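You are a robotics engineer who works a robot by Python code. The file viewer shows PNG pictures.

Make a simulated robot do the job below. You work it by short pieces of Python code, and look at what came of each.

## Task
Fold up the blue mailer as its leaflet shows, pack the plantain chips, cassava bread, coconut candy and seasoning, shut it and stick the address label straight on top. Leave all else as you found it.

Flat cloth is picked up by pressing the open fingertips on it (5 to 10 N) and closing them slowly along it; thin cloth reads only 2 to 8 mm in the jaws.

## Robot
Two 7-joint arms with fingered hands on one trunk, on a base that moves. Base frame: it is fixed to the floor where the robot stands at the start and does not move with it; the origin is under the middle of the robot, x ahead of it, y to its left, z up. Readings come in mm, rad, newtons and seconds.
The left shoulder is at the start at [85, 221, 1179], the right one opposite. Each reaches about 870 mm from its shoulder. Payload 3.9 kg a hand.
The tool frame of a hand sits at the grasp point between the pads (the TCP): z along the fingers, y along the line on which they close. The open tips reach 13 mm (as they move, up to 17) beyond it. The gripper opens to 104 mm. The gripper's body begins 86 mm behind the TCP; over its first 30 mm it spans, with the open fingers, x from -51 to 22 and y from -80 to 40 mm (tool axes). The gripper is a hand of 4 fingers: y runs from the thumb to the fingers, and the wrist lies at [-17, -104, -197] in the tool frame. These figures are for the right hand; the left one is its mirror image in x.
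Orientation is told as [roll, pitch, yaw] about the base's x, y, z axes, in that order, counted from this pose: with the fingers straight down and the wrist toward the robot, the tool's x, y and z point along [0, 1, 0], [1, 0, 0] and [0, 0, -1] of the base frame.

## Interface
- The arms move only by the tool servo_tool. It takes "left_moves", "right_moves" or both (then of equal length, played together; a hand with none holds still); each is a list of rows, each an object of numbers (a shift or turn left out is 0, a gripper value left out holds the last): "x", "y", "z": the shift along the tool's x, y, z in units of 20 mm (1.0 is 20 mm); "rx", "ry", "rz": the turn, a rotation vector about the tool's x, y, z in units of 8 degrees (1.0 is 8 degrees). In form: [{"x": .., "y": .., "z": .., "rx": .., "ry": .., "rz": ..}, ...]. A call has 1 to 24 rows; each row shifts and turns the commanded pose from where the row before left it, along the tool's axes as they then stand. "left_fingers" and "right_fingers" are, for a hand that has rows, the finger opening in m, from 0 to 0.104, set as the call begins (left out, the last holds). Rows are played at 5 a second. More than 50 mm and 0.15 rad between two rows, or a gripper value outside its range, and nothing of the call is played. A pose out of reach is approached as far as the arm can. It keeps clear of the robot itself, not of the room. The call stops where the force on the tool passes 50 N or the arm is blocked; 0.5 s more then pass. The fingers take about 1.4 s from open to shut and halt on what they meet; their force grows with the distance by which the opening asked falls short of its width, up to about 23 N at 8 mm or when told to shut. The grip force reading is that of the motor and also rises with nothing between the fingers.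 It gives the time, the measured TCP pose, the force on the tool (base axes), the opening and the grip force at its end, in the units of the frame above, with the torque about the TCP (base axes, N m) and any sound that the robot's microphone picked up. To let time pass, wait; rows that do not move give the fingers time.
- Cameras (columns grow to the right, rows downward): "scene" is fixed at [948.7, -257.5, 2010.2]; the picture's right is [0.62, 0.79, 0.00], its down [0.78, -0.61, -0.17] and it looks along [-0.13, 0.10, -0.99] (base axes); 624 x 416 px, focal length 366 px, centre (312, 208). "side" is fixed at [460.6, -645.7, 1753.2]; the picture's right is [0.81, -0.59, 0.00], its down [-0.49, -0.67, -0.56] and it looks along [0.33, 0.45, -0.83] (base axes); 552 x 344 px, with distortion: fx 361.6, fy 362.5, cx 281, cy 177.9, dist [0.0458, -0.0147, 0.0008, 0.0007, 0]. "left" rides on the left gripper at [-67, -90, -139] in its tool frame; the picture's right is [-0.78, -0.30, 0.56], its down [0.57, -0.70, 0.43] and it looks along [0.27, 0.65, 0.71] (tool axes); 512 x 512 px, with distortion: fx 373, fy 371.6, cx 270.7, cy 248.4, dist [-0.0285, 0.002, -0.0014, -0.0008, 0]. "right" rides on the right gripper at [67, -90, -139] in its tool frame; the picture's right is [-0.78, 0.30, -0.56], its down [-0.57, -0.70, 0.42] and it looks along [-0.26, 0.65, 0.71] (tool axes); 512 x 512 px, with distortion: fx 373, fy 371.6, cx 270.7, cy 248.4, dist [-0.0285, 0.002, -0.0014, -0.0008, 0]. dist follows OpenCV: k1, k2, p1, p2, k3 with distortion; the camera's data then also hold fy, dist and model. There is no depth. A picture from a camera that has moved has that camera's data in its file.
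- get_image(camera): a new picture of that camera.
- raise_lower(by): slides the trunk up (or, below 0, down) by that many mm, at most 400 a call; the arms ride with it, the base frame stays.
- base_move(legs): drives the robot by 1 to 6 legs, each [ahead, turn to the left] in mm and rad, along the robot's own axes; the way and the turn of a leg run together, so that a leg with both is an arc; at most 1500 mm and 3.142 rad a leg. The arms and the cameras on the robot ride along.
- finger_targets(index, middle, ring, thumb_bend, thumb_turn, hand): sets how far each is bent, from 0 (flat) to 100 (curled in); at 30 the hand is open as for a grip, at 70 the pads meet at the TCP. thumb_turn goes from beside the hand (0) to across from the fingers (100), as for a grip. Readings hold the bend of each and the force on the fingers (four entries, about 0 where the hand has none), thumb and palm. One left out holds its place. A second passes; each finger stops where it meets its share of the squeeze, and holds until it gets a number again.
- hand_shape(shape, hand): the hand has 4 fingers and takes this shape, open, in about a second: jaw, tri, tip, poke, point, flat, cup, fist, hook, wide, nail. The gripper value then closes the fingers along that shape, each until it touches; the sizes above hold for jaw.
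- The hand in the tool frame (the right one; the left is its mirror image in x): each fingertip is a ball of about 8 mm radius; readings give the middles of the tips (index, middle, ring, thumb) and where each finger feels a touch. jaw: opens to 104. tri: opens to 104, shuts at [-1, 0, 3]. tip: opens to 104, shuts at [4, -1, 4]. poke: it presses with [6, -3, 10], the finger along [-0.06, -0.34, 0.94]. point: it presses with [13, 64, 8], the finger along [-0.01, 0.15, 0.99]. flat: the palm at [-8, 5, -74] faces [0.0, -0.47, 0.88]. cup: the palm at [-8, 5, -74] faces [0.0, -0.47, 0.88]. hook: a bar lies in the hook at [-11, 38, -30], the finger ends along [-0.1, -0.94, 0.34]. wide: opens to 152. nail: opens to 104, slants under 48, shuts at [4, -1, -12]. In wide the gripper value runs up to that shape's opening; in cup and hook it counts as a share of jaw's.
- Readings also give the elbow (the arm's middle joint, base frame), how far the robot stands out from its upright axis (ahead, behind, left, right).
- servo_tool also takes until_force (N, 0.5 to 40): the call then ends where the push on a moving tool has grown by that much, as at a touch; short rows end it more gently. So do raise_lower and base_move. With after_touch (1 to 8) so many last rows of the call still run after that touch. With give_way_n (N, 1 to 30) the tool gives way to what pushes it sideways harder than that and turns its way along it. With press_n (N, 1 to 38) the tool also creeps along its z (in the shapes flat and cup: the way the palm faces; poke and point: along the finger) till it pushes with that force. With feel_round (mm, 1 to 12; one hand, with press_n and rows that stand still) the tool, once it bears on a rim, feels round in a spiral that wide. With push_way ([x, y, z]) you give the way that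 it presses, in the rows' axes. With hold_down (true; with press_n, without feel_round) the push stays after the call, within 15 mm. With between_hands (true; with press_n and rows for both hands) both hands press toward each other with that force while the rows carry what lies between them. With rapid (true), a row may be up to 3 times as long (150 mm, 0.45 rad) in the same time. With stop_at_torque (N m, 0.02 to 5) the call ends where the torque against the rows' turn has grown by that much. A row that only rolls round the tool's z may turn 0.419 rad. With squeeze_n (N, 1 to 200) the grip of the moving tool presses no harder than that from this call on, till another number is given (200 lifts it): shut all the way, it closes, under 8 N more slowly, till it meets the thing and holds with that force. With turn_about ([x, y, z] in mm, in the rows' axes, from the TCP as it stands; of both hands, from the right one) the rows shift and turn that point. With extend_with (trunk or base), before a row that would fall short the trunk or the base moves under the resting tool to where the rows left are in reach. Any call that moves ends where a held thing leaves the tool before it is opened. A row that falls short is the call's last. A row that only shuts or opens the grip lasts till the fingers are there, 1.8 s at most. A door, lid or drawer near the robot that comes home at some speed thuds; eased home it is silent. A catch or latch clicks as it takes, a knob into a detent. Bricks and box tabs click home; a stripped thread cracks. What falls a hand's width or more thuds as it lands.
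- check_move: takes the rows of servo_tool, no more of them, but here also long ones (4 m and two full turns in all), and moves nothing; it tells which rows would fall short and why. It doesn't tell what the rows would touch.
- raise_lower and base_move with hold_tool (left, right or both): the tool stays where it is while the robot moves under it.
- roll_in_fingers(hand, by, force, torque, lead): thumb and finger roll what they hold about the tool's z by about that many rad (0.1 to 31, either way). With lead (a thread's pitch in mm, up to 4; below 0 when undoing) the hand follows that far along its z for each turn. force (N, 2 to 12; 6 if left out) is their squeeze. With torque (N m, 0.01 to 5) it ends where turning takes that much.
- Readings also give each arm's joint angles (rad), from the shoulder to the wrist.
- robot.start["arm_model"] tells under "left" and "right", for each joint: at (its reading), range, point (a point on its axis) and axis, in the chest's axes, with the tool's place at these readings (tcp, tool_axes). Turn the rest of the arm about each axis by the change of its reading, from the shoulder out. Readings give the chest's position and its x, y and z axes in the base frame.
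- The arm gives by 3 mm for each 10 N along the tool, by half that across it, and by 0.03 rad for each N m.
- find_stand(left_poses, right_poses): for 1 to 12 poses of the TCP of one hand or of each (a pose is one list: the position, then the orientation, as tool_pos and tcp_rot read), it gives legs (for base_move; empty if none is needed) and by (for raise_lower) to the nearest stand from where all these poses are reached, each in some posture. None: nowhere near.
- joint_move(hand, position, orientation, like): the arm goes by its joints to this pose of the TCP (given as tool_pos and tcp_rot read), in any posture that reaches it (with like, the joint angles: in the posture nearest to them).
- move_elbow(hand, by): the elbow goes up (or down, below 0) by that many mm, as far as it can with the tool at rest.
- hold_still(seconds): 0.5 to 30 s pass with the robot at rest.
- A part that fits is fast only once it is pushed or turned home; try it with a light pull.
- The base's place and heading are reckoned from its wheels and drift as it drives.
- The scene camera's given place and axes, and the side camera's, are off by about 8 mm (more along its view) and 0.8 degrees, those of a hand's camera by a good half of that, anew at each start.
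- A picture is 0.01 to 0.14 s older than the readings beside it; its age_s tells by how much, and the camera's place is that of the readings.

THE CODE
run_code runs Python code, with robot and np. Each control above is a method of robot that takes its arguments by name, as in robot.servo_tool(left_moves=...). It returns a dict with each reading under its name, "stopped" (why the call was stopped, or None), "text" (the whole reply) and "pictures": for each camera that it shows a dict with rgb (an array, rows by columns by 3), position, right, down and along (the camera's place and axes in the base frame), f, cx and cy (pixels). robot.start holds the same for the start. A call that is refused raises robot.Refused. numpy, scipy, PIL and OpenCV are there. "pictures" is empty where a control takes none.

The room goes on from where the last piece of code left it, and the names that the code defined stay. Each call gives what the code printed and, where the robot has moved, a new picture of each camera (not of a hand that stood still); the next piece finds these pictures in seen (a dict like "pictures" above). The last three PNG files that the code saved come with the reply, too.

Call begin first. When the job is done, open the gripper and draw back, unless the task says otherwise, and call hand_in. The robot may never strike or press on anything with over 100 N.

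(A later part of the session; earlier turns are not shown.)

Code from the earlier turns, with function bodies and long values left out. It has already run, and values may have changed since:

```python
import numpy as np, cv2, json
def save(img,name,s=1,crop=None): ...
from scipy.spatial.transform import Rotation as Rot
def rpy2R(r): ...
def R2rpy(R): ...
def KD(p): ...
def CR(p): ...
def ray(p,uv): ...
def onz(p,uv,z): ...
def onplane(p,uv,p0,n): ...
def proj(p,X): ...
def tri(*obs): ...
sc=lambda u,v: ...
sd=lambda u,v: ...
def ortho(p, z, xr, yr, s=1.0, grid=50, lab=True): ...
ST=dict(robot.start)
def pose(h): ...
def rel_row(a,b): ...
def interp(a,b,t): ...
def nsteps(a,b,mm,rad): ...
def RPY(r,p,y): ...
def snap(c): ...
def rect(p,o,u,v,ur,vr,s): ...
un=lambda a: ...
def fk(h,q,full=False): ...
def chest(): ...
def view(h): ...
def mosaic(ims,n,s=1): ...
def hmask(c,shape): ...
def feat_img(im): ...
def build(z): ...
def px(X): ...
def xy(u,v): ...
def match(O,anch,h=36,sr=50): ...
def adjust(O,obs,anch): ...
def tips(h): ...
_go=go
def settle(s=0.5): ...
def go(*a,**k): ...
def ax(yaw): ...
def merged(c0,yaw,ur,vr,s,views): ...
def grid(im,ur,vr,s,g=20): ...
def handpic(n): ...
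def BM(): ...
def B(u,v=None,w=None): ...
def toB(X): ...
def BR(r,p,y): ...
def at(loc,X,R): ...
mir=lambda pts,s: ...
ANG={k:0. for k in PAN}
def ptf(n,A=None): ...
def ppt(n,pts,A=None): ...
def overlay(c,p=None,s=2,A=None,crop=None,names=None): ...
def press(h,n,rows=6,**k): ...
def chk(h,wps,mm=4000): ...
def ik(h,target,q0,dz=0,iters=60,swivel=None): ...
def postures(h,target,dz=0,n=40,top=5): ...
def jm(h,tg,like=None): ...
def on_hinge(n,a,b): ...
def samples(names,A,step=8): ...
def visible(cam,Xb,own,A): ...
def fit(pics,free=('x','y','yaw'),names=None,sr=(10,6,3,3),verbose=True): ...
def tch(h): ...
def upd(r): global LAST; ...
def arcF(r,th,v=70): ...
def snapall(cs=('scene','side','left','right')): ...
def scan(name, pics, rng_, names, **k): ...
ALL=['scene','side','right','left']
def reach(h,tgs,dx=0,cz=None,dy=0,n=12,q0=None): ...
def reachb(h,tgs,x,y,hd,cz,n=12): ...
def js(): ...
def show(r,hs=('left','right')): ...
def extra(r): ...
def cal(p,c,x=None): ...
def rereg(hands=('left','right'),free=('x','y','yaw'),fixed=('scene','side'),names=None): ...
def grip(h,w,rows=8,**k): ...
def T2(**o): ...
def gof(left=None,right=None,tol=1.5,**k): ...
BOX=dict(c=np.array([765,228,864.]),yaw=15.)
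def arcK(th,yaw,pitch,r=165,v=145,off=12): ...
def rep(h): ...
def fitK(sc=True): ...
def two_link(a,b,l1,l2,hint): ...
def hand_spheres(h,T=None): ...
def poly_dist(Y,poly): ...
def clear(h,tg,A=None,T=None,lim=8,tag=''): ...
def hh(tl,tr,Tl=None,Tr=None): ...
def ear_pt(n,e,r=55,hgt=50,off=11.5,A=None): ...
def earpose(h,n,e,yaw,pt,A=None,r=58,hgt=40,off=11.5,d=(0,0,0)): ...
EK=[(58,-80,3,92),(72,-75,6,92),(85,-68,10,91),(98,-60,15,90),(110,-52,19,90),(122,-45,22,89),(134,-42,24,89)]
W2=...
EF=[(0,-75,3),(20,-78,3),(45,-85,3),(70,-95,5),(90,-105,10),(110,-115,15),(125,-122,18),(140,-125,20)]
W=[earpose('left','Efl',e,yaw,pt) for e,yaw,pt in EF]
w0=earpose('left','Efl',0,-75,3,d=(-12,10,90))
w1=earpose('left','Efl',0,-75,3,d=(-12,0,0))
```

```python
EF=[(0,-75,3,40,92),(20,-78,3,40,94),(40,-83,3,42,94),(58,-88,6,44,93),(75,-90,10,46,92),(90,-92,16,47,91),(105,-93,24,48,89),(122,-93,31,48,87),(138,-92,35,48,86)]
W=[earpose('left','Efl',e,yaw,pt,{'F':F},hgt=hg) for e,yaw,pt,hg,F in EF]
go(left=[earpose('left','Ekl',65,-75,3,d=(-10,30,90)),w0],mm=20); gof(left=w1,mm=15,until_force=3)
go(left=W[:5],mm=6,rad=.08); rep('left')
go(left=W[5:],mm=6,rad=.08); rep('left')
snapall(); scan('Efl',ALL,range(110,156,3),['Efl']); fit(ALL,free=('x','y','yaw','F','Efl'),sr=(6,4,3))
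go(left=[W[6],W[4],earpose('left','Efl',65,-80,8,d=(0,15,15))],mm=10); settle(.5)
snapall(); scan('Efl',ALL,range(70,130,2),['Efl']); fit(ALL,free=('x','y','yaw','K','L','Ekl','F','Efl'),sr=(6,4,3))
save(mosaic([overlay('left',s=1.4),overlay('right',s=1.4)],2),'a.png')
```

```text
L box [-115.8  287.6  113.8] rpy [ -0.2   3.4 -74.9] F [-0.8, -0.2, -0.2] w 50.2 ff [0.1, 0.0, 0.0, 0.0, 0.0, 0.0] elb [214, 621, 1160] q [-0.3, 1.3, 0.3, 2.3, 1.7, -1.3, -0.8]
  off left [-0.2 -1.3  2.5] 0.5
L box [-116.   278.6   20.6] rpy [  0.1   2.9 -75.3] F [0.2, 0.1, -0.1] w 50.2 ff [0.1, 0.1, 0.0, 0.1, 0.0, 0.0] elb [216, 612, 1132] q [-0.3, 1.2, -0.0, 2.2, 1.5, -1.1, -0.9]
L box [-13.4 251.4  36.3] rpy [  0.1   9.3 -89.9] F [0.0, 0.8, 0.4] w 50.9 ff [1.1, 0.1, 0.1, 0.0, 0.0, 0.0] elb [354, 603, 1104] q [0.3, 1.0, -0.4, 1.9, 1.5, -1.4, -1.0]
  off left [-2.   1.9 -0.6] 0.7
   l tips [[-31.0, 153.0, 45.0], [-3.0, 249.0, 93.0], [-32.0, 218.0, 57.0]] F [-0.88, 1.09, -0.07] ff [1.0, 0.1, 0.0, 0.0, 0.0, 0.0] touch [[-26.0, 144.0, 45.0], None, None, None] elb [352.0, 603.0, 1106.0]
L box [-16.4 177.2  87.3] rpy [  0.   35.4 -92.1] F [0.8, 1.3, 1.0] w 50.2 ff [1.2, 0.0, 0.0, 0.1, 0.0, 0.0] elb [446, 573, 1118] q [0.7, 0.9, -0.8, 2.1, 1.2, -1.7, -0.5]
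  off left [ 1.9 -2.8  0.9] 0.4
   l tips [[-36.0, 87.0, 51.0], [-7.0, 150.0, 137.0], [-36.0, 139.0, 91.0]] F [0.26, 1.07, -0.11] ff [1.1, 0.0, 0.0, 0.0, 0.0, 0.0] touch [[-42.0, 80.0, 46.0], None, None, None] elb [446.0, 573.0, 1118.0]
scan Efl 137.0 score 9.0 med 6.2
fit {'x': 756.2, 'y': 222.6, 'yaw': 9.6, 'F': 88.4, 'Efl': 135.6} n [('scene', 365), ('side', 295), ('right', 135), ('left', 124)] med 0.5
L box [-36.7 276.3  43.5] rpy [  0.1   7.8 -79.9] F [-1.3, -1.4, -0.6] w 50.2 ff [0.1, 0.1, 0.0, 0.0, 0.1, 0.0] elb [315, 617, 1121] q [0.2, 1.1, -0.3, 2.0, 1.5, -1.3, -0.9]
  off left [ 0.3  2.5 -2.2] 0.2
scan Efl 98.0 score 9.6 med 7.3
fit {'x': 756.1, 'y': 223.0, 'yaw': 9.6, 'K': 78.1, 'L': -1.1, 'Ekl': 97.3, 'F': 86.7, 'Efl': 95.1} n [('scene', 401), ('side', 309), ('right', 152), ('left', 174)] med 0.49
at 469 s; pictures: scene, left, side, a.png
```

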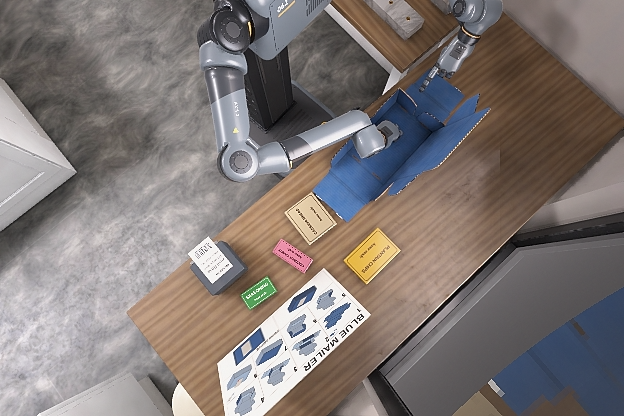

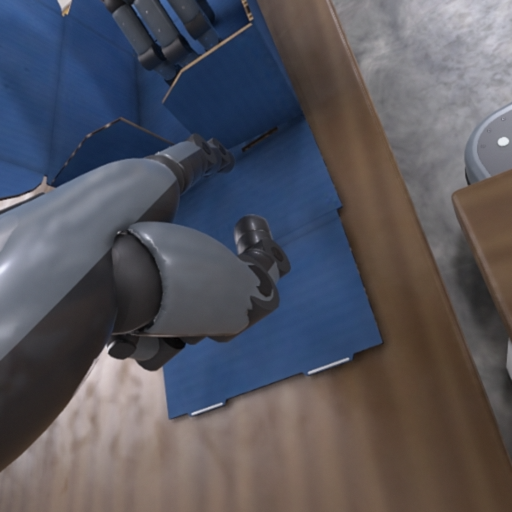

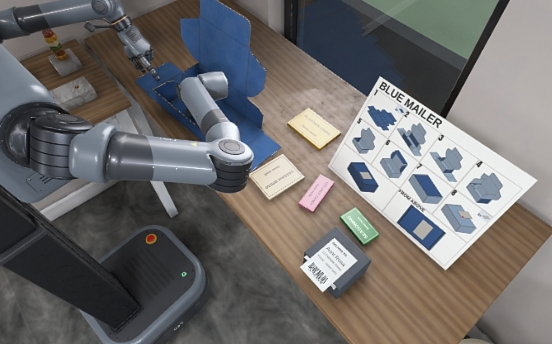

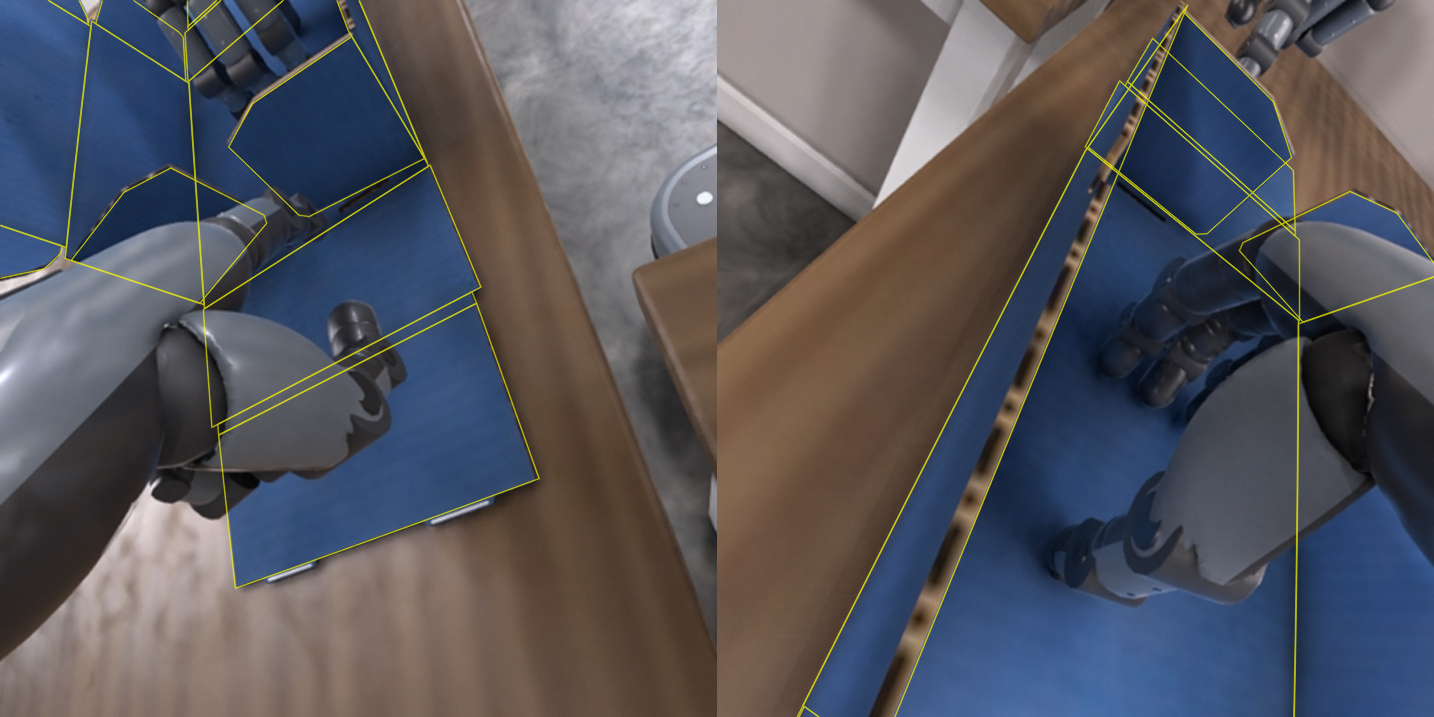

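```python
go(left=(B(-30,250,170),BR(0,0,-80)),right=(B(-28,-35,130),BR(0,0,85)),mm=15)
go(right=(B(-10,-260,150),BR(0,0,85)))
upd(robot.hand_shape(shape='point',hand='right')); upd(robot.hand_shape(shape='jaw',hand='left')); settle(1)
upd(robot.finger_targets(index=0,hand='right')); settle(2.5); print(ST['right_fingertips'])
go(left=(B(-28,30,140),BR(0,0,-85)),lf=60)
snapall(); fit(ALL,free=('x','y','yaw','K','L','F'),sr=(6,4,3))
HOLDL=(B(-28,25,15),BR(0,0,-85)); clear('left',HOLDL,lim=15)
w0=earpose('right','Ekr',0,92,5,d=(14,-45,50)); w1=earpose('right','Ekr',0,92,5,d=(14,-40,0)); w2=earpose('right','Ekr',0,92,5,d=(12,0,0))
for w in(w0,w1,w2): clear('right',w,lim=35)
chk('right',[w0,w1,w2])
```

```text
STOPPED: stopped in row 3 (right hand): the held thing left the tool; the commanded pose is now the measured one
L box [-34.3 271.9  61.5] rpy [  0.1   6.9 -80. ] F [0.8, 0.4, 0.9] w 50.2 ff [0.0, 0.0, 0.0, 0.0, 0.0, 0.0] elb [317, 616, 1124] q [0.2, 1.2, -0.3, 2.0, 1.6, -1.3, -0.9]
R box [-29.1 -34.4  21.3] rpy [-0.1 -0.1 85.8] F [1.1, 0.5, -0.4] w 59.9 ff [0.0, 0.0, 0.0, 0.0, 0.1, 0.1] elb [624, -233, 1165] q [0.9, 1.0, -1.3, 2.0, 1.4, -0.8, -0.3]
  off left [  -7.9   20.9 -108.5] 6.9
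  off right [  -1.2    0.4 -108.7] 0.8
R box [ -13.2 -259.9  153.1] rpy [-0.3 -0.1 84.8] F [-0.2, -0.8, 0.1] w 60.5 ff [0.0, 0.0, 0.1, 0.1, 0.1, 0.0] elb [526, -334, 1277] q [0.9, 1.6, -0.9, 2.0, 2.2, -1.0, -1.0]
  off right [-3.2 -0.5  3.1] 0.4
[[16.5, 95.2, -23.8], [-10.9, -6.6, -56.3], [-29.7, -10.2, -61.1], [18.2, 30.3, -26.5]]
L box [-26.9  28.  140.1] rpy [  0.    0.1 -85. ] F [0.2, 0.2, -0.7] w 59.4 ff [0.0, 0.0, 0.0, 0.1, 0.1, 0.1] elb [446, 557, 1094] q [0.6, 0.8, -0.6, 2.1, 1.4, -1.4, -0.4]
fit {'x': 756.3, 'y': 220.1, 'yaw': 9.7, 'K': 78.7, 'L': -2.0, 'F': 86.8} n [('scene', 346), ('side', 281), ('right', 275), ('left', 125)] med 0.51
 floor:idxT=1 floor:midT=1 floor:thT=3 table:idxT=4 floor:ringT=6 floor:idx2=13 floor:mid2=13 floor:th2=14
 Ekr:idxT=31
 Ekr:idxT=23 Ekr:idx2=24 table:idxT=30 Ekr:idx1=33
 Ekr:idx2=8 Ekr:idx1=11 Ekr:idxT=13 table:idxT=30
every row is in reach
right fingertips at the last pose, as now bent (base frame): [[902.0, 61.0, 898.0], [949.0, -30.0, 938.0], [968.0, -29.0, 944.0], [913.0, -3.0, 905.0]]
at 484 s; pictures: scene, right, left, side
```

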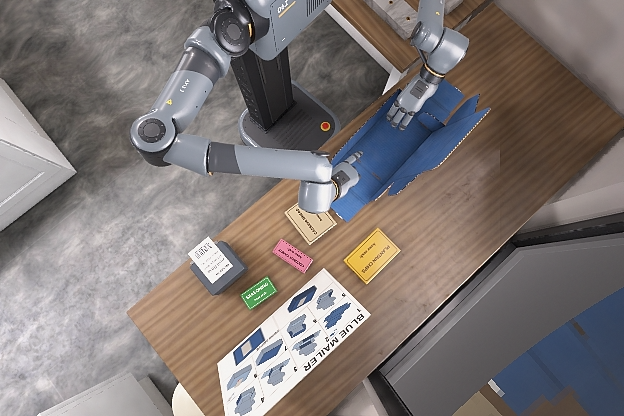

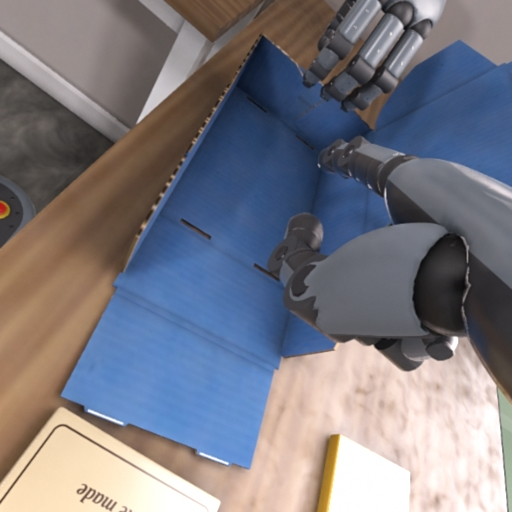

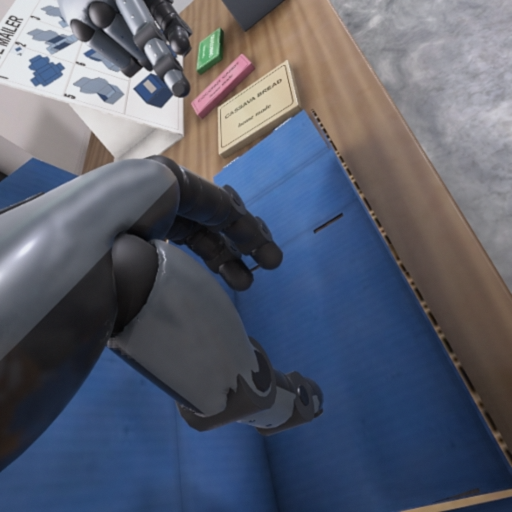

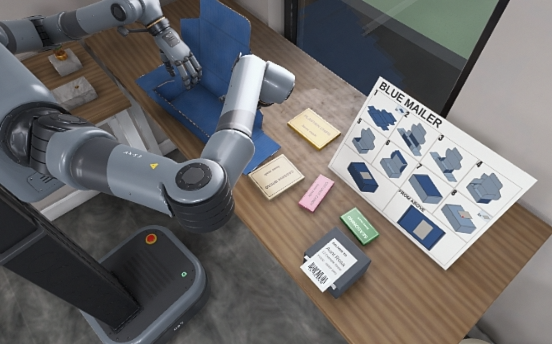

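```python
class Stop(Exception): pass
def go(*a,**k):
    if k.pop('fresh',True): settle()
    soft=k.pop('soft',False)
    r=_go(*a,**k)
    if not soft and (r.get('stopped') or any('out of reach' in x for x in r)):
        if not k.get('verbose',True): show(r); extra(r)
        raise Stop(str(r.get('stopped'))[:100])
    return r
def unpress(h,dz=18):
    p,R=pose(h); go(**{h:(p+[0,0,dz],R)},mm=6,soft=True,verbose=False); settle()
snapall(); fit(ALL,free=('Ekl','Efl'),sr=(8,4,3))
gof(left=HOLDL,mm=15)
r=press('left',14); assert r['left_wrist_force'][2]>8
gof(right=[w0,w1]); go(right=w2,mm=10,until_force=3)
EK=[(20,90,3,85),(45,85,3,92),(58,80,4,92),(72,75,6,92),(85,68,10,91),(98,60,15,89),(110,52,19,86),(124,45,22,83),(139,40,24,82)]
W=[earpose('right','Ekr',e,yaw,pt,{'K':K}) for e,yaw,pt,K in EK]
chk('right',W)
go(right=W[:2],mm=6,rad=.08); rep('right')
go(right=W[2:],mm=6,rad=.08); rep('right')
snapall(); scan('K',ALL,range(70,112,2),['Wr','T','L']); scan('Ekr',ALL,range(110,156,3),['Ekr']); fit(ALL,free=('x','y','yaw','K','L','Ekr'),sr=(6,4,3))
go(right=[W[6],W[4],earpose('right','Ekr',65,75,8,{'K':82},d=(0,-10,10))],mm=10); settle(.5)
snapall(); scan('Ekr',ALL,range(70,130,2),['Ekr']); fit(ALL,free=('x','y','yaw','K','L','Ekr'),sr=(6,4,3))
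```

```text
fit {'Ekl': 97.9, 'Efl': 94.8} n [('scene', 344), ('side', 277), ('right', 281), ('left', 124)] med 0.5
L box [-27.7  26.3  15.2] rpy [ -0.1   0.1 -85.1] F [0.6, -0.3, 0.0] w 59.4 ff [0.0, 0.1, 0.1, 0.0, 0.1, 0.1] elb [421, 541, 1056] q [0.5, 0.7, -0.8, 2.0, 1.2, -1.2, -0.5]
L box [-27.7  25.9  11.4] rpy [  0.2  -0.5 -85.1] F [-0.4, 1.9, 14.8] w 60.2 ff [6.4, 3.5, 0.0, 0.0, 4.1, 0.1] elb [421, 541, 1054] q [0.5, 0.7, -0.8, 2.0, 1.2, -1.2, -0.5]
R box [ 138.2 -317.6   18.7] rpy [ 0.2  5.1 92.1] F [-0.5, 0.0, -0.4] w 50.3 ff [0.0, 0.1, 0.1, 0.0, 0.0, 0.1] elb [646, -202, 1178] q [1.0, 0.9, -1.0, 0.9, 1.9, -1.3, -1.5]
R box [ 135.8 -275.5   21.6] rpy [ 0.1  5.1 92.1] F [0.0, -0.8, 0.1] w 50.3 ff [0.0, 0.0, 0.1, 0.0, 0.0, 0.1] elb [641, -205, 1176] q [1.0, 0.9, -1.0, 1.1, 1.9, -1.3, -1.4]
  off right [0.4 2.5 0.7] 0.2
every row is in reach
right fingertips at the last pose, as now bent (base frame): [[811.0, 140.0, 910.0], [779.0, 62.0, 981.0], [793.0, 49.0, 987.0], [771.0, 97.0, 939.0]]
R box [  57.8 -268.4   19.4] rpy [-0.1  2.8 84.5] F [0.5, -0.7, -0.1] w 52.6 ff [1.0, 0.0, 0.1, 0.0, 0.0, 0.1] elb [586, -289, 1190] q [0.8, 1.2, -1.0, 1.6, 1.9, -1.0, -1.1]
  off right [ 0.   2.9 -0.3] 0.5
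   r tips [[51.0, -171.0, 38.0], [68.0, -273.0, 76.0], [43.0, -235.0, 44.0]] F [0.97, -0.6, -0.28] ff [1.1, 0.0, 0.0, 0.0, 0.0, 0.0] touch [[46.0, -163.0, 36.0], None, None, None] elb [586.0, -289.0, 1190.0]
R box [ -23.9 -165.8   63. ] rpy [ 0.  23.9 40.4] F [-0.2, -0.2, 1.0] w 54.2 ff [1.4, 0.1, 0.0, 0.0, 0.0, 0.1] elb [603, -276, 1205] q [1.0, 1.2, -1.2, 2.2, 1.2, -1.2, 0.5]
  off right [-0.1 -2.9 -0.1] 0.4
   r tips [[43.0, -86.0, 48.0], [-4.0, -163.0, 117.0], [-6.0, -127.0, 75.0]] F [-0.64, -1.05, 0.42] ff [1.1, 0.1, 0.1, 0.0, 0.1, 0.0] touch [[52.0, -84.0, 46.0], None, None, None] elb [603.0, -276.0, 1205.0]
scan K 82.0 score 11.9 med 4.3
scan Ekr 140.0 score 7.8 med 5.7
fit {'x': 756.6, 'y': 220.4, 'yaw': 9.7, 'K': 81.4, 'L': -2.0, 'Ekr': 138.5} n [('scene', 360), ('side', 271), ('right', 125), ('left', 136)] med 0.49
R box [  30.3 -266.2   44.5] rpy [ 0.2  7.9 74.4] F [-0.2, -0.4, 0.9] w 51.0 ff [0.0, 0.0, 0.0, 0.1, 0.0, 0.0] elb [567, -309, 1222] q [0.8, 1.3, -1.1, 1.9, 1.8, -0.9, -0.7]
  off right [-2.   1.9 -1. ] 0.6
scan Ekr 102.0 score 8.6 med 6.1
fit {'x': 756.8, 'y': 219.4, 'yaw': 9.7, 'K': 81.3, 'L': -2.5, 'Ekr': 101.4} n [('scene', 362), ('side', 305), ('right', 143), ('left', 138)] med 0.51
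at 513 s; pictures: scene, right, left, side
```

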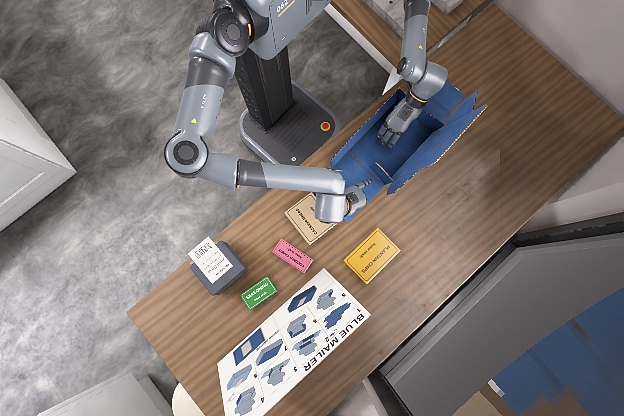

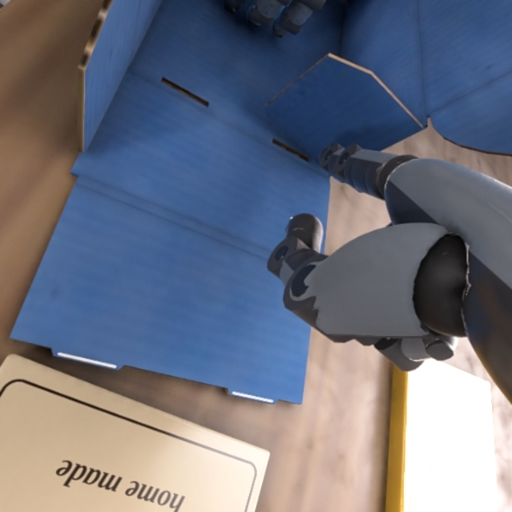

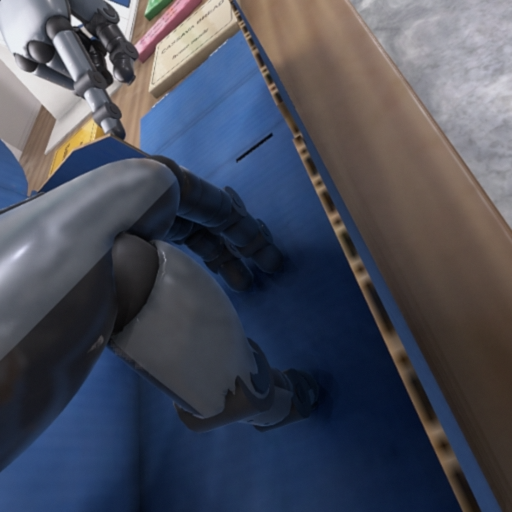

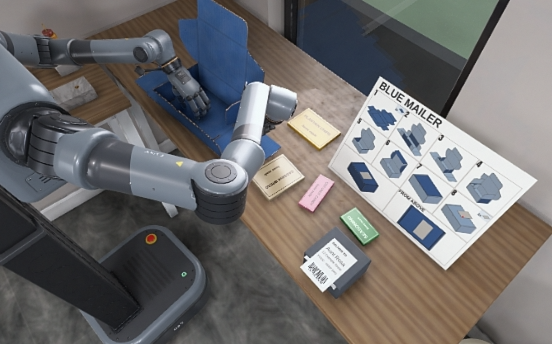

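```python
EF=[(0,75,5,40,87),(20,78,4,40,93),(40,83,4,42,94),(58,88,6,44,93),(75,90,10,46,92),(90,92,16,47,91),(105,93,24,48,89),(122,93,31,48,87),(138,92,35,48,86)]
W=[earpose('right','Efr',e,yaw,pt,{'F':F},hgt=hg) for e,yaw,pt,hg,F in EF]
w0=earpose('right','Efr',0,75,5,d=(-12,-10,90)); w1=earpose('right','Efr',0,75,5,d=(-12,0,0)); wa=earpose('right','Ekr',65,75,3,d=(-10,-30,90))
clear('right',W[-1],{'Efr':136,'F':86},lim=10); clear('right',W[-2],{'Efr':120,'F':86},lim=10); chk('right',[wa,w0,w1]+W)
go(right=[wa,w0],mm=20); gof(right=w1,mm=15,until_force=3)
go(right=W[:5],mm=6,rad=.08); rep('right')
go(right=W[5:],mm=6,rad=.08); rep('right')
snapall(); scan('Efr',ALL,range(110,156,3),['Efr']); fit(ALL,free=('x','y','yaw','F','Efr'),sr=(6,4,3))
go(right=[W[6],W[4],earpose('right','Efr',65,80,8,d=(0,-15,15))],mm=10); settle(.5)
snapall(); scan('Efr',ALL,range(70,130,2),['Efr']); fit(ALL,free=('x','y','yaw','K','L','Ekr','F','Efr'),sr=(6,4,3))
save(mosaic([overlay('left',s=1.4),overlay('right',s=1.4)],2),'a.png')
```

```text
Efr:idx2=-4 Efr:idxT=-2 Efr:idx1=7
 Efr:idx2=-3 Efr:idxT=-2 Efr:idx1=6
every row is in reach
right fingertips at the last pose, as now bent (base frame): [[734.0, 125.0, 917.0], [776.0, 66.0, 1001.0], [794.0, 70.0, 1007.0], [744.0, 72.0, 956.0]]
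R box [-118.3 -290.4  112.5] rpy [ 0.3  5.  75.2] F [0.4, -0.7, 0.6] w 51.0 ff [0.0, 0.0, 0.0, 0.0, 0.0, 0.0] elb [444, -351, 1347] q [0.7, 2.0, -1.0, 2.4, 2.1, -0.7, -0.9]
R box [-120.3 -280.    25.4] rpy [-0.3  5.3 75.2] F [0.2, 0.0, -0.2] w 51.0 ff [0.1, 0.0, 0.0, 0.1, 0.1, 0.0] elb [475, -359, 1293] q [0.6, 1.8, -1.1, 2.4, 1.8, -0.6, -0.8]
R box [ -11.5 -249.8   35. ] rpy [ 0.1  9.8 89.7] F [0.7, -1.2, 0.3] w 47.4 ff [1.0, 0.0, 0.1, 0.0, 0.1, 0.0] elb [566, -312, 1222] q [0.8, 1.4, -1.1, 2.0, 1.8, -1.0, -0.9]
   r tips [[-27.0, -151.0, 43.0], [-1.0, -247.0, 92.0], [-30.0, -215.0, 56.0]] F [0.5, -1.28, 0.23] ff [1.0, 0.0, 0.0, 0.1, 0.0, 0.0] touch [[-24.0, -142.0, 41.0], None, None, None] elb [566.0, -314.0, 1220.0]
R box [ -16.9 -178.5   87.2] rpy [-0.1 34.9 92. ] F [0.4, -1.0, -0.1] w 51.8 ff [1.2, 0.0, 0.1, 0.0, 0.0, 0.0] elb [629, -242, 1223] q [1.1, 1.1, -1.2, 2.1, 1.4, -1.4, -0.4]
   r tips [[-36.0, -85.0, 52.0], [-7.0, -152.0, 137.0], [-36.0, -140.0, 91.0]] F [0.92, -0.61, 0.14] ff [1.1, 0.0, 0.1, 0.1, 0.0, 0.0] touch [[-42.0, -78.0, 49.0], None, None, None] elb [632.0, -246.0, 1221.0]
scan Efr 137.0 score 6.4 med 5.6
fit {'x': 756.5, 'y': 222.0, 'yaw': 9.6, 'F': 86.1, 'Efr': 135.0} n [('scene', 354), ('side', 242), ('right', 122), ('left', 133)] med 0.49
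R box [ -41.8 -274.5   47. ] rpy [ 0.1  8.6 80.1] F [0.9, 0.1, -0.2] w 50.5 ff [0.1, 0.1, 0.1, 0.0, 0.0, 0.1] elb [524, -341, 1251] q [0.7, 1.5, -1.0, 2.1, 1.8, -0.9, -0.8]
  off right [-2.5 -1.1 -0.5] 0.6
scan Efr 100.0 score 10.1 med 7.1
fit {'x': 756.5, 'y': 220.3, 'yaw': 9.8, 'K': 80.7, 'L': -1.7, 'Ekr': 100.1, 'F': 85.2, 'Efr': 98.4} n [('scene', 399), ('side', 320), ('right', 174), ('left', 93)] med 0.5
at 537 s; pictures: scene, right, side, a.png
```

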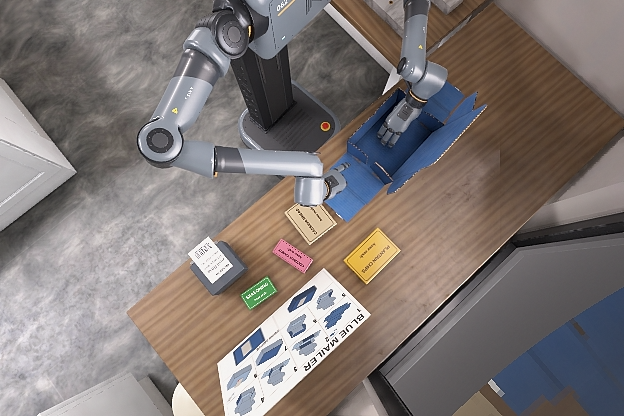

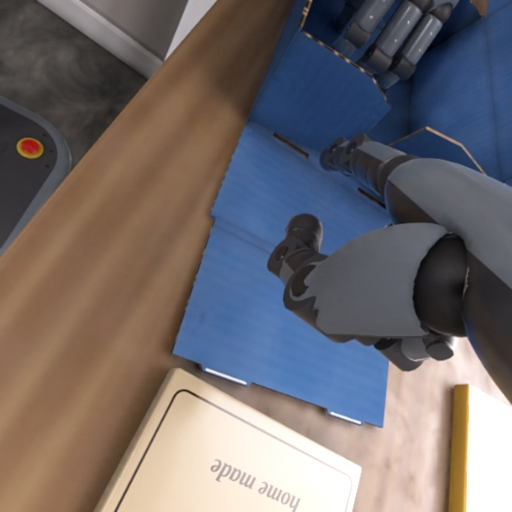

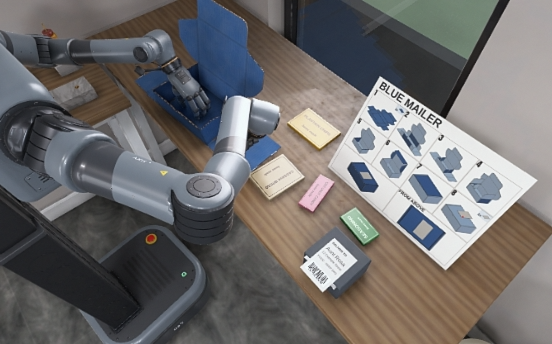

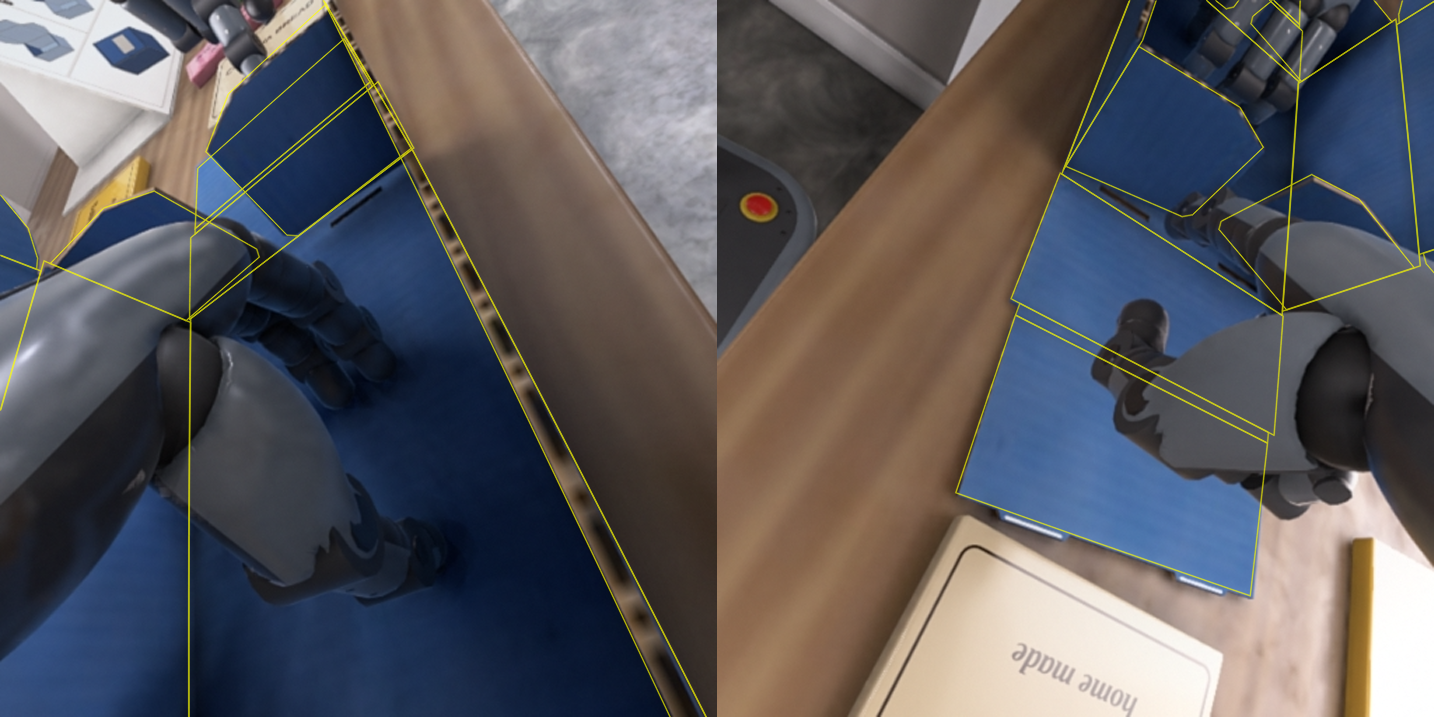

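```python
go(right=(B(-90,-330,130),BR(0,5,75)))
def drag(h,targets,n=12,mm=6,rad=.035):
    # targets: list of (x,y,yaw) for the box; the hand presses on the floor and rides along
    global BOX
    settle(); p,R=pose(h); pl=toB(p); Rl=BM().T@R; W=[]; c0,y0=BOX['c'].copy(),BOX['yaw']
    for x,y,yw in targets:
        k=max(1,int(abs(yw-y0)/4))
        for t in (np.arange(k)+1)/k:
            c=c0+(np.array([x,y,c0[2]])-c0)*t; Q=Rot.from_euler('z',y0+(yw-y0)*t,degrees=True).as_matrix(); W.append((c+Q@pl,Q@Rl))
        c0,y0=np.array([x,y,c0[2]]),yw
    chk(h,W[-24:])
    r=go(**{h:W},mm=mm,rad=rad,press_n=n,hold_down=True,fresh=False)
    BOX['c'],BOX['yaw']=c0.astype(float),y0
    return r
drag('left',[(745,243,8),(715,243,-10)])
snapall(); fit(ALL,free=('x','y','yaw'),sr=(25,15,8,4)); fit(ALL,free=('x','y','yaw','K','L','F'),sr=(4,3))
save(mosaic([overlay('scene',s=3,crop=(280,40,520,280)),overlay('right',s=1.4)],2),'a.png')
```

```text
R box [ -87.3 -330.4  132.1] rpy [ 0.1  4.7 74.9] F [-1.3, -0.1, -0.9] w 50.5 ff [0.0, 0.0, 0.0, 0.0, 0.1, 0.0] elb [450, -350, 1345] q [0.7, 2.0, -0.9, 2.2, 2.3, -0.8, -1.0]
  off right [2.7 0.1 2.1] 0.3
every row is in reach
left fingertips at the last pose, as now bent (base frame): [[678.0, 238.0, 864.0], [699.0, 235.0, 864.0], [721.0, 232.0, 868.0], [695.0, 309.0, 866.0]]
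L box [-52.4  58.7  11.4] rpy [   0.2   -0.2 -104.5] F [4.8, -3.6, 12.7] w 56.7 ff [5.8, 1.5, 0.0, 0.0, 6.6, 0.0] elb [418, 554, 1074] q [0.5, 0.8, -0.7, 2.0, 1.5, -1.3, -0.9]
  off left [ 2.9 -2.7 -1.3] 0.5
fit {'x': 714.8, 'y': 233.7, 'yaw': -10.0} n [('scene', 182), ('side', 110), ('right', 70), ('left', 14)] med 0.87
fit {'x': 715.2, 'y': 234.0, 'yaw': -9.6, 'K': 82.4, 'L': -4.2, 'F': 85.7} n [('scene', 184), ('side', 111), ('right', 69), ('left', 15)] med 0.86
at 543 s; pictures: scene, right, left, side, a.png
```

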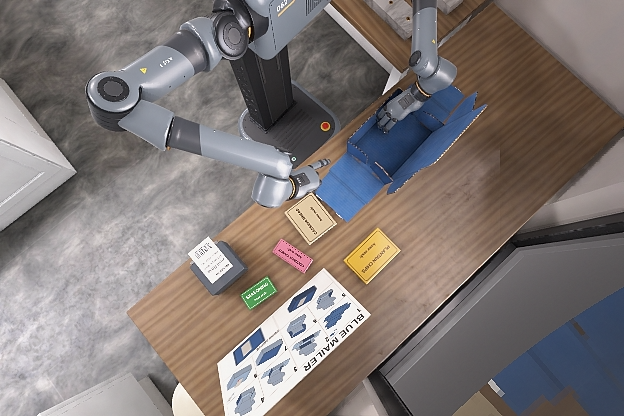

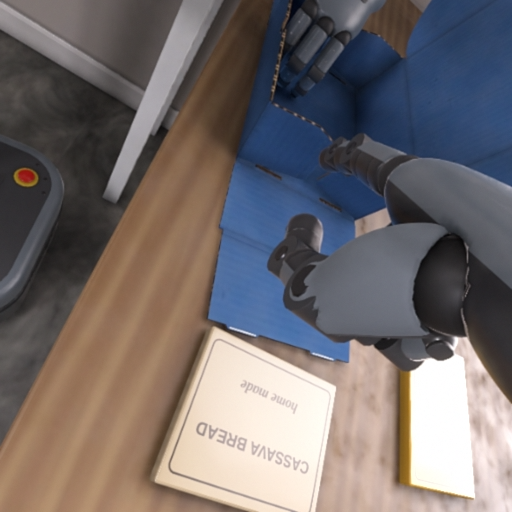

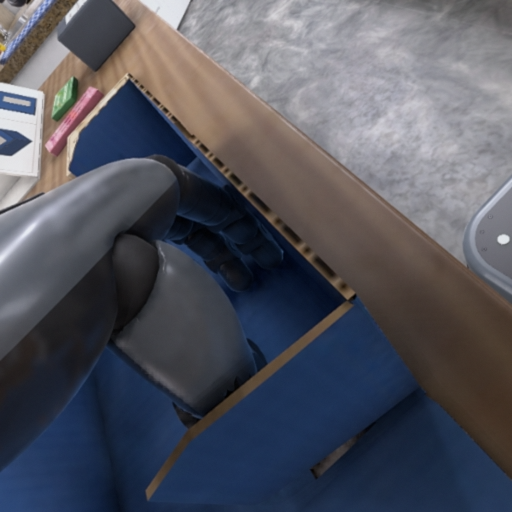

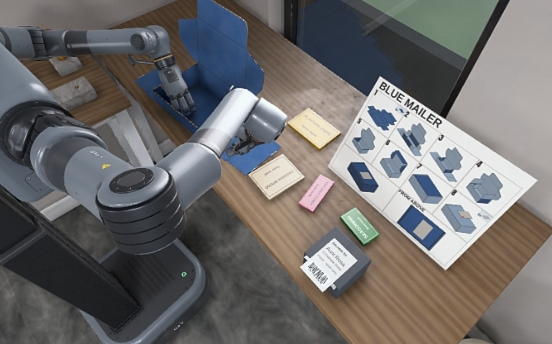

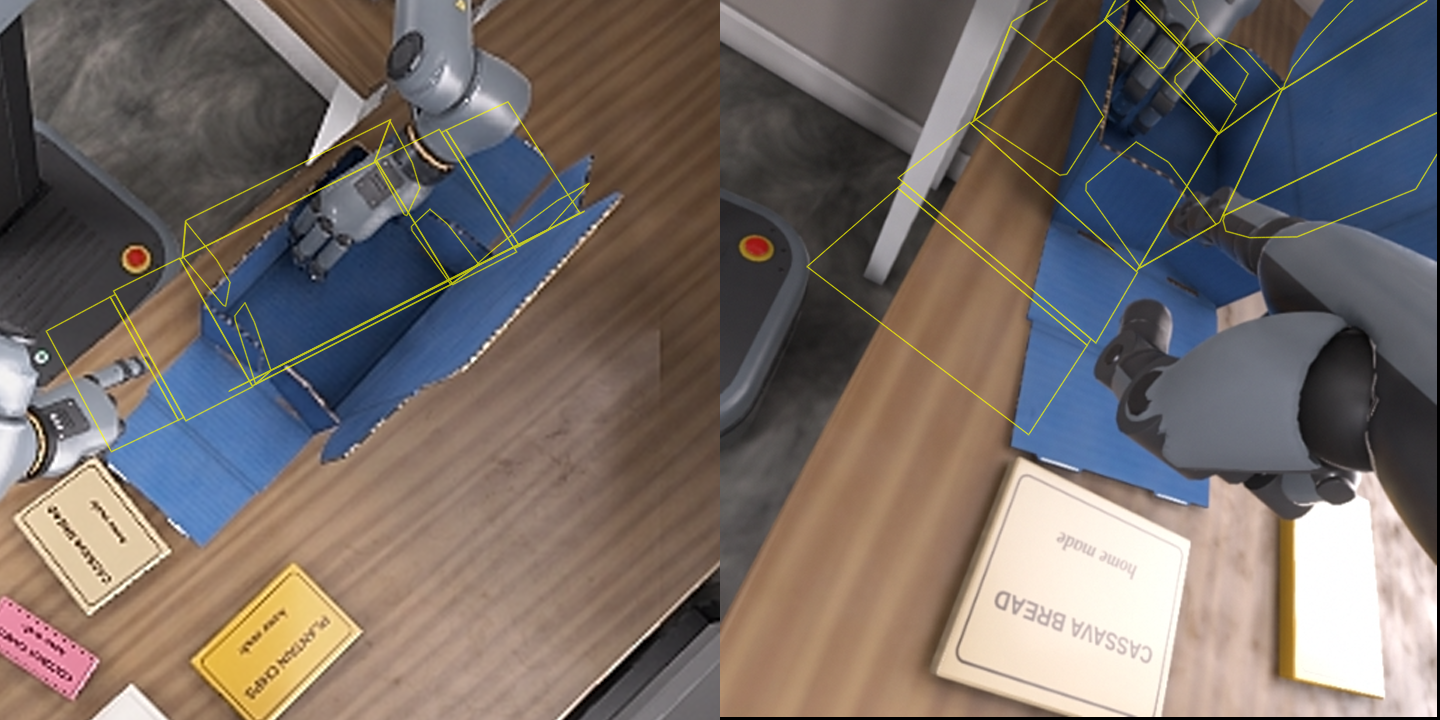

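```python
BOX['c']=np.array([756.5,220.5,864]); BOX['yaw']=9.7; ANG.update(K=81,L=-2,F=80)
unpress('left',10)
go(left=(B(-15,15,25),BR(0,0,-88)),mm=8)
go(left=(B(-20,15,130),BR(0,0,-85)),mm=15)
snapall(); scan('F',ALL,range(66,96,2),['F']); fit(ALL,free=('x','y','yaw','K','L','F'),sr=(8,4,3)); fit(ALL,free=('Efl','Efr','Ekl','Ekr'),sr=(8,4,3))
save(mosaic([overlay('left',s=1.4),overlay('right',s=1.4)],2),'a.png')
```

```text
L box [-15.5  14.9  24.2] rpy [ -0.2   0.  -87.8] F [-0.2, -0.3, -0.5] w 60.0 ff [0.0, 0.0, 0.0, 0.0, 0.0, 0.0] elb [440, 530, 1064] q [0.6, 0.7, -0.8, 1.9, 1.3, -1.2, -0.6]
L box [-22.1  16.  130.1] rpy [  0.2  -0.1 -85.3] F [-0.3, -0.5, -0.6] w 60.0 ff [0.1, 0.0, 0.0, 0.0, 0.0, 0.0] elb [455, 550, 1092] q [0.7, 0.8, -0.6, 2.1, 1.3, -1.3, -0.4]
scan F 84.0 score 22.3 med 16.3
fit {'x': 753.6, 'y': 220.9, 'yaw': 9.5, 'K': 79.6, 'L': -0.5, 'F': 86.6} n [('scene', 399), ('side', 234), ('right', 248), ('left', 141)] med 0.51
fit {'Efl': 94.4, 'Efr': 96.8, 'Ekl': 95.7, 'Ekr': 96.2} n [('scene', 396), ('side', 242), ('right', 251), ('left', 143)] med 0.5
at 550 s; pictures: scene, left, side, a.png
```

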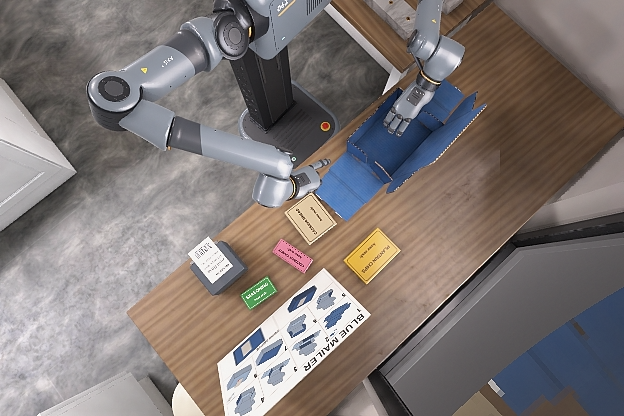

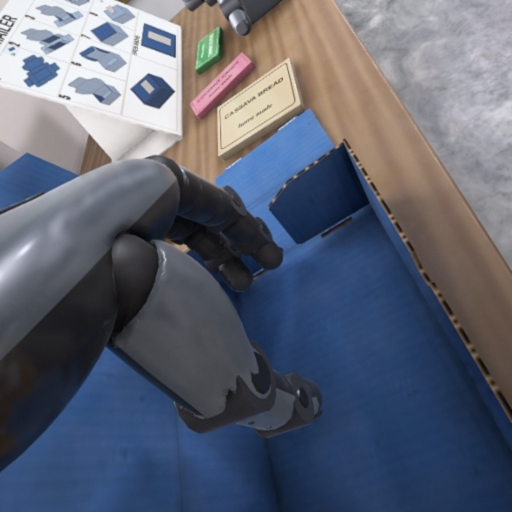

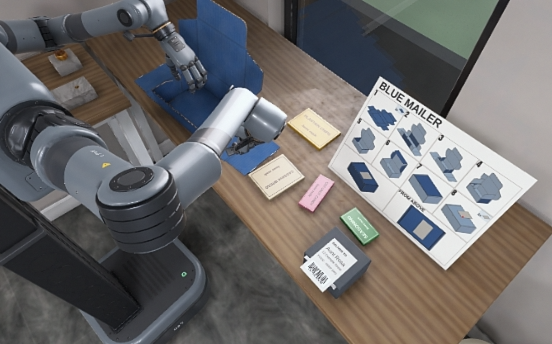

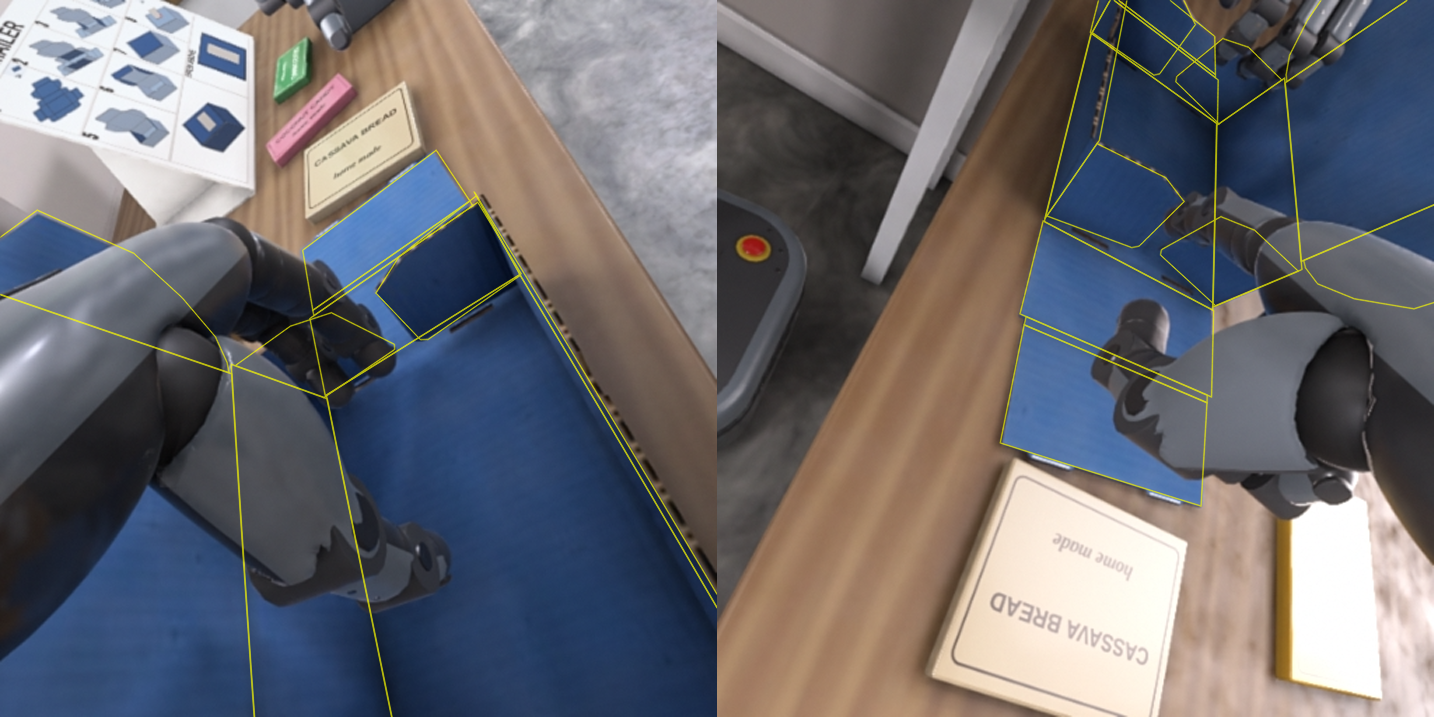

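```python
r=upd(robot.raise_lower(by=1330-ST['chest position'][2],hold_tool='both')); show(r); extra(r)
chk('left',[(B(-86,-25,140),BR(0,0,0)),(B(-86,-25,42),BR(0,0,0))])
go(left=(B(-86,-25,140),BR(0,0,0)))
clear('left',(B(-86,-25,42),BR(0,-2,0)),lim=15)
gof(left=(B(-86,-25,42),BR(0,-2,0)),mm=12,until_force=3)
grip('left',0)
```

```text
L box [-19.   14.8 129.9] rpy [  0.2  -0.1 -85.1] F [-0.3, -0.4, -0.6] w 60.0 ff [0.0, 0.0, 0.0, 0.0, 0.1, 0.0] elb [435, 539, 1151] q [0.6, 0.7, -0.7, 2.0, 1.2, -1.2, -0.5]
R box [ -82.1 -330.6  131.4] rpy [ 0.2  4.8 75.1] F [-0.4, -0.4, -0.9] w 50.5 ff [0.0, 0.0, 0.0, 0.0, 0.0, 0.0] elb [476, -358, 1386] q [0.6, 1.8, -1.0, 2.2, 2.1, -0.7, -1.0]
every row is in reach
left fingertips at the last pose, as now bent (base frame): [[712.0, 178.0, 903.0], [707.0, 198.0, 903.0], [705.0, 220.0, 907.0], [634.0, 175.0, 904.0]]
L box [-87.3 -26.7 140.3] rpy [0.2 0.2 0.2] F [0.3, 0.3, 0.0] w 60.0 ff [0.1, 0.0, 0.0, 0.1, 0.0, 0.0] elb [372, 422, 1054] q [0.2, 0.3, -1.0, 2.2, -0.2, -1.7, 1.1]
 
L box [-87.1 -25.3  41.5] rpy [-0.1 -2.2 -0.2] F [-0.8, -0.3, -0.5] w 60.0 ff [0.0, 0.0, 0.0, 0.0, 0.0, 0.0] elb [336, 439, 1056] q [0.1, 0.4, -1.1, 2.0, -0.3, -1.4, 1.2]
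L box [-86.7 -25.6  42.3] rpy [-0.1 -2.2  0.2] F [-1.0, 0.1, 0.5] w 1.2 ff [10.0, 6.1, 3.4, 0.1, 19.5, 0.0] elb [335, 439, 1054] q [0.1, 0.4, -1.1, 2.0, -0.3, -1.4, 1.2]
at 566 s; pictures: scene, left, side
```

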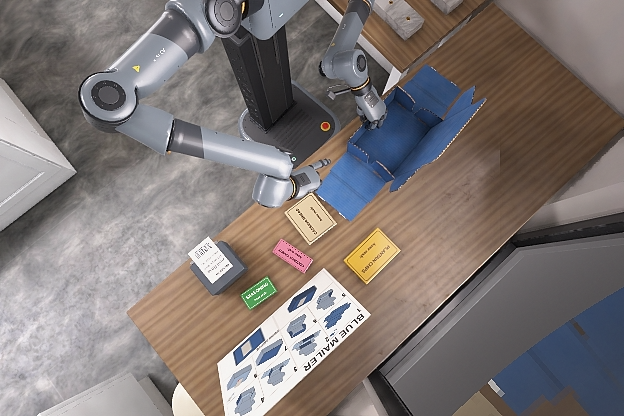

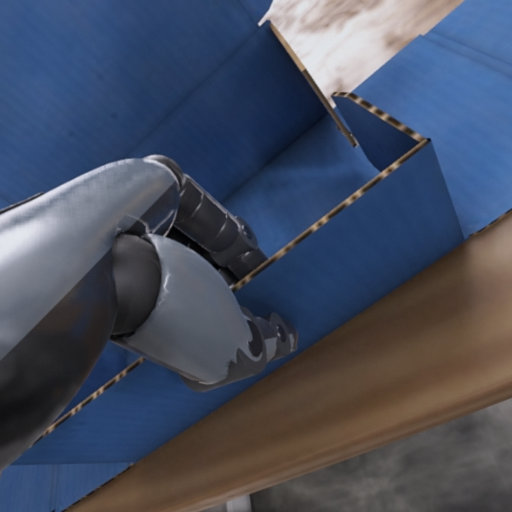

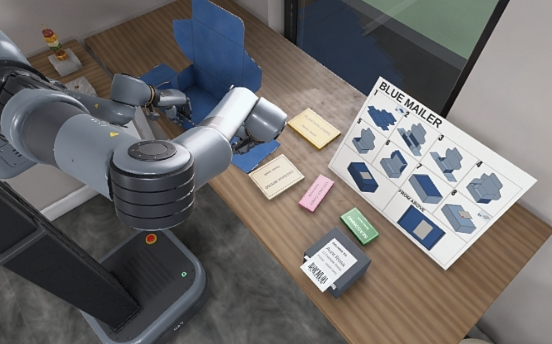

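```python
snapall(); fit(ALL,free=('x','y','yaw','F'),sr=(14,8,4,3))
def carry(h,targets,mm=8,rad=.035,dz=0):
    settle(); p,R=pose(h); pl=toB(p); Rl=BM().T@R; W=[]; c0,y0=BOX['c'].copy(),BOX['yaw']
    for x,y,yw in targets:
        k=max(1,int(abs(yw-y0)/4))
        for t in (np.arange(k)+1)/k:
            c=c0+(np.array([x,y,c0[2]])-c0)*t; Q=Rot.from_euler('z',y0+(yw-y0)*t,degrees=True).as_matrix(); W.append((c+Q@pl+[0,0,dz],Q@Rl))
        c0,y0=np.array([x,y,c0[2]],float),yw
    chk(h,W[-24:])
    r=go(**{h:W},mm=mm,rad=rad,fresh=False)
    BOX['c'],BOX['yaw']=c0,y0
    return r
carry('left',[(745,243,9),(712,243,-10)])
snapall(); fit(ALL,free=('x','y','yaw'),sr=(25,15,8,4)); fit(ALL,free=('x','y','yaw','K','L','F'),sr=(4,3))
save(mosaic([overlay('scene',s=3,crop=(280,40,520,280)),overlay('right',s=1.4)],2),'a.png')
```

```text
fit {'x': 747.9, 'y': 226.0, 'yaw': 12.6, 'F': 85.4} n [('scene', 440), ('side', 203), ('right', 231), ('left', 163)] med 0.49
every row is in reach
left fingertips at the last pose, as now bent (base frame): [[627.0, 223.0, 904.0], [631.0, 241.0, 903.0], [634.0, 260.0, 906.0], [615.0, 233.0, 903.0]]
L box [-122.    32.    41.4] rpy [  0.1  -2.2 -25.4] F [1.3, 0.9, 2.0] w 0.5 ff [14.0, 5.6, 0.7, 0.0, 19.0, 0.0] elb [292, 534, 1106] q [0.1, 0.8, -1.1, 2.2, -0.2, -1.1, 1.0]
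  off left [-3.1 -0.5 -0.9] 0.3
fit {'x': 705.5, 'y': 257.5, 'yaw': -1.8} n [('scene', 394), ('side', 222), ('right', 225), ('left', 172)] med 0.63
fit {'x': 705.4, 'y': 257.1, 'yaw': -1.7, 'K': 80.3, 'L': -0.3, 'F': 86.3} n [('scene', 410), ('side', 225), ('right', 231), ('left', 177)] med 0.51
at 570 s; pictures: scene, left, side, a.png
```

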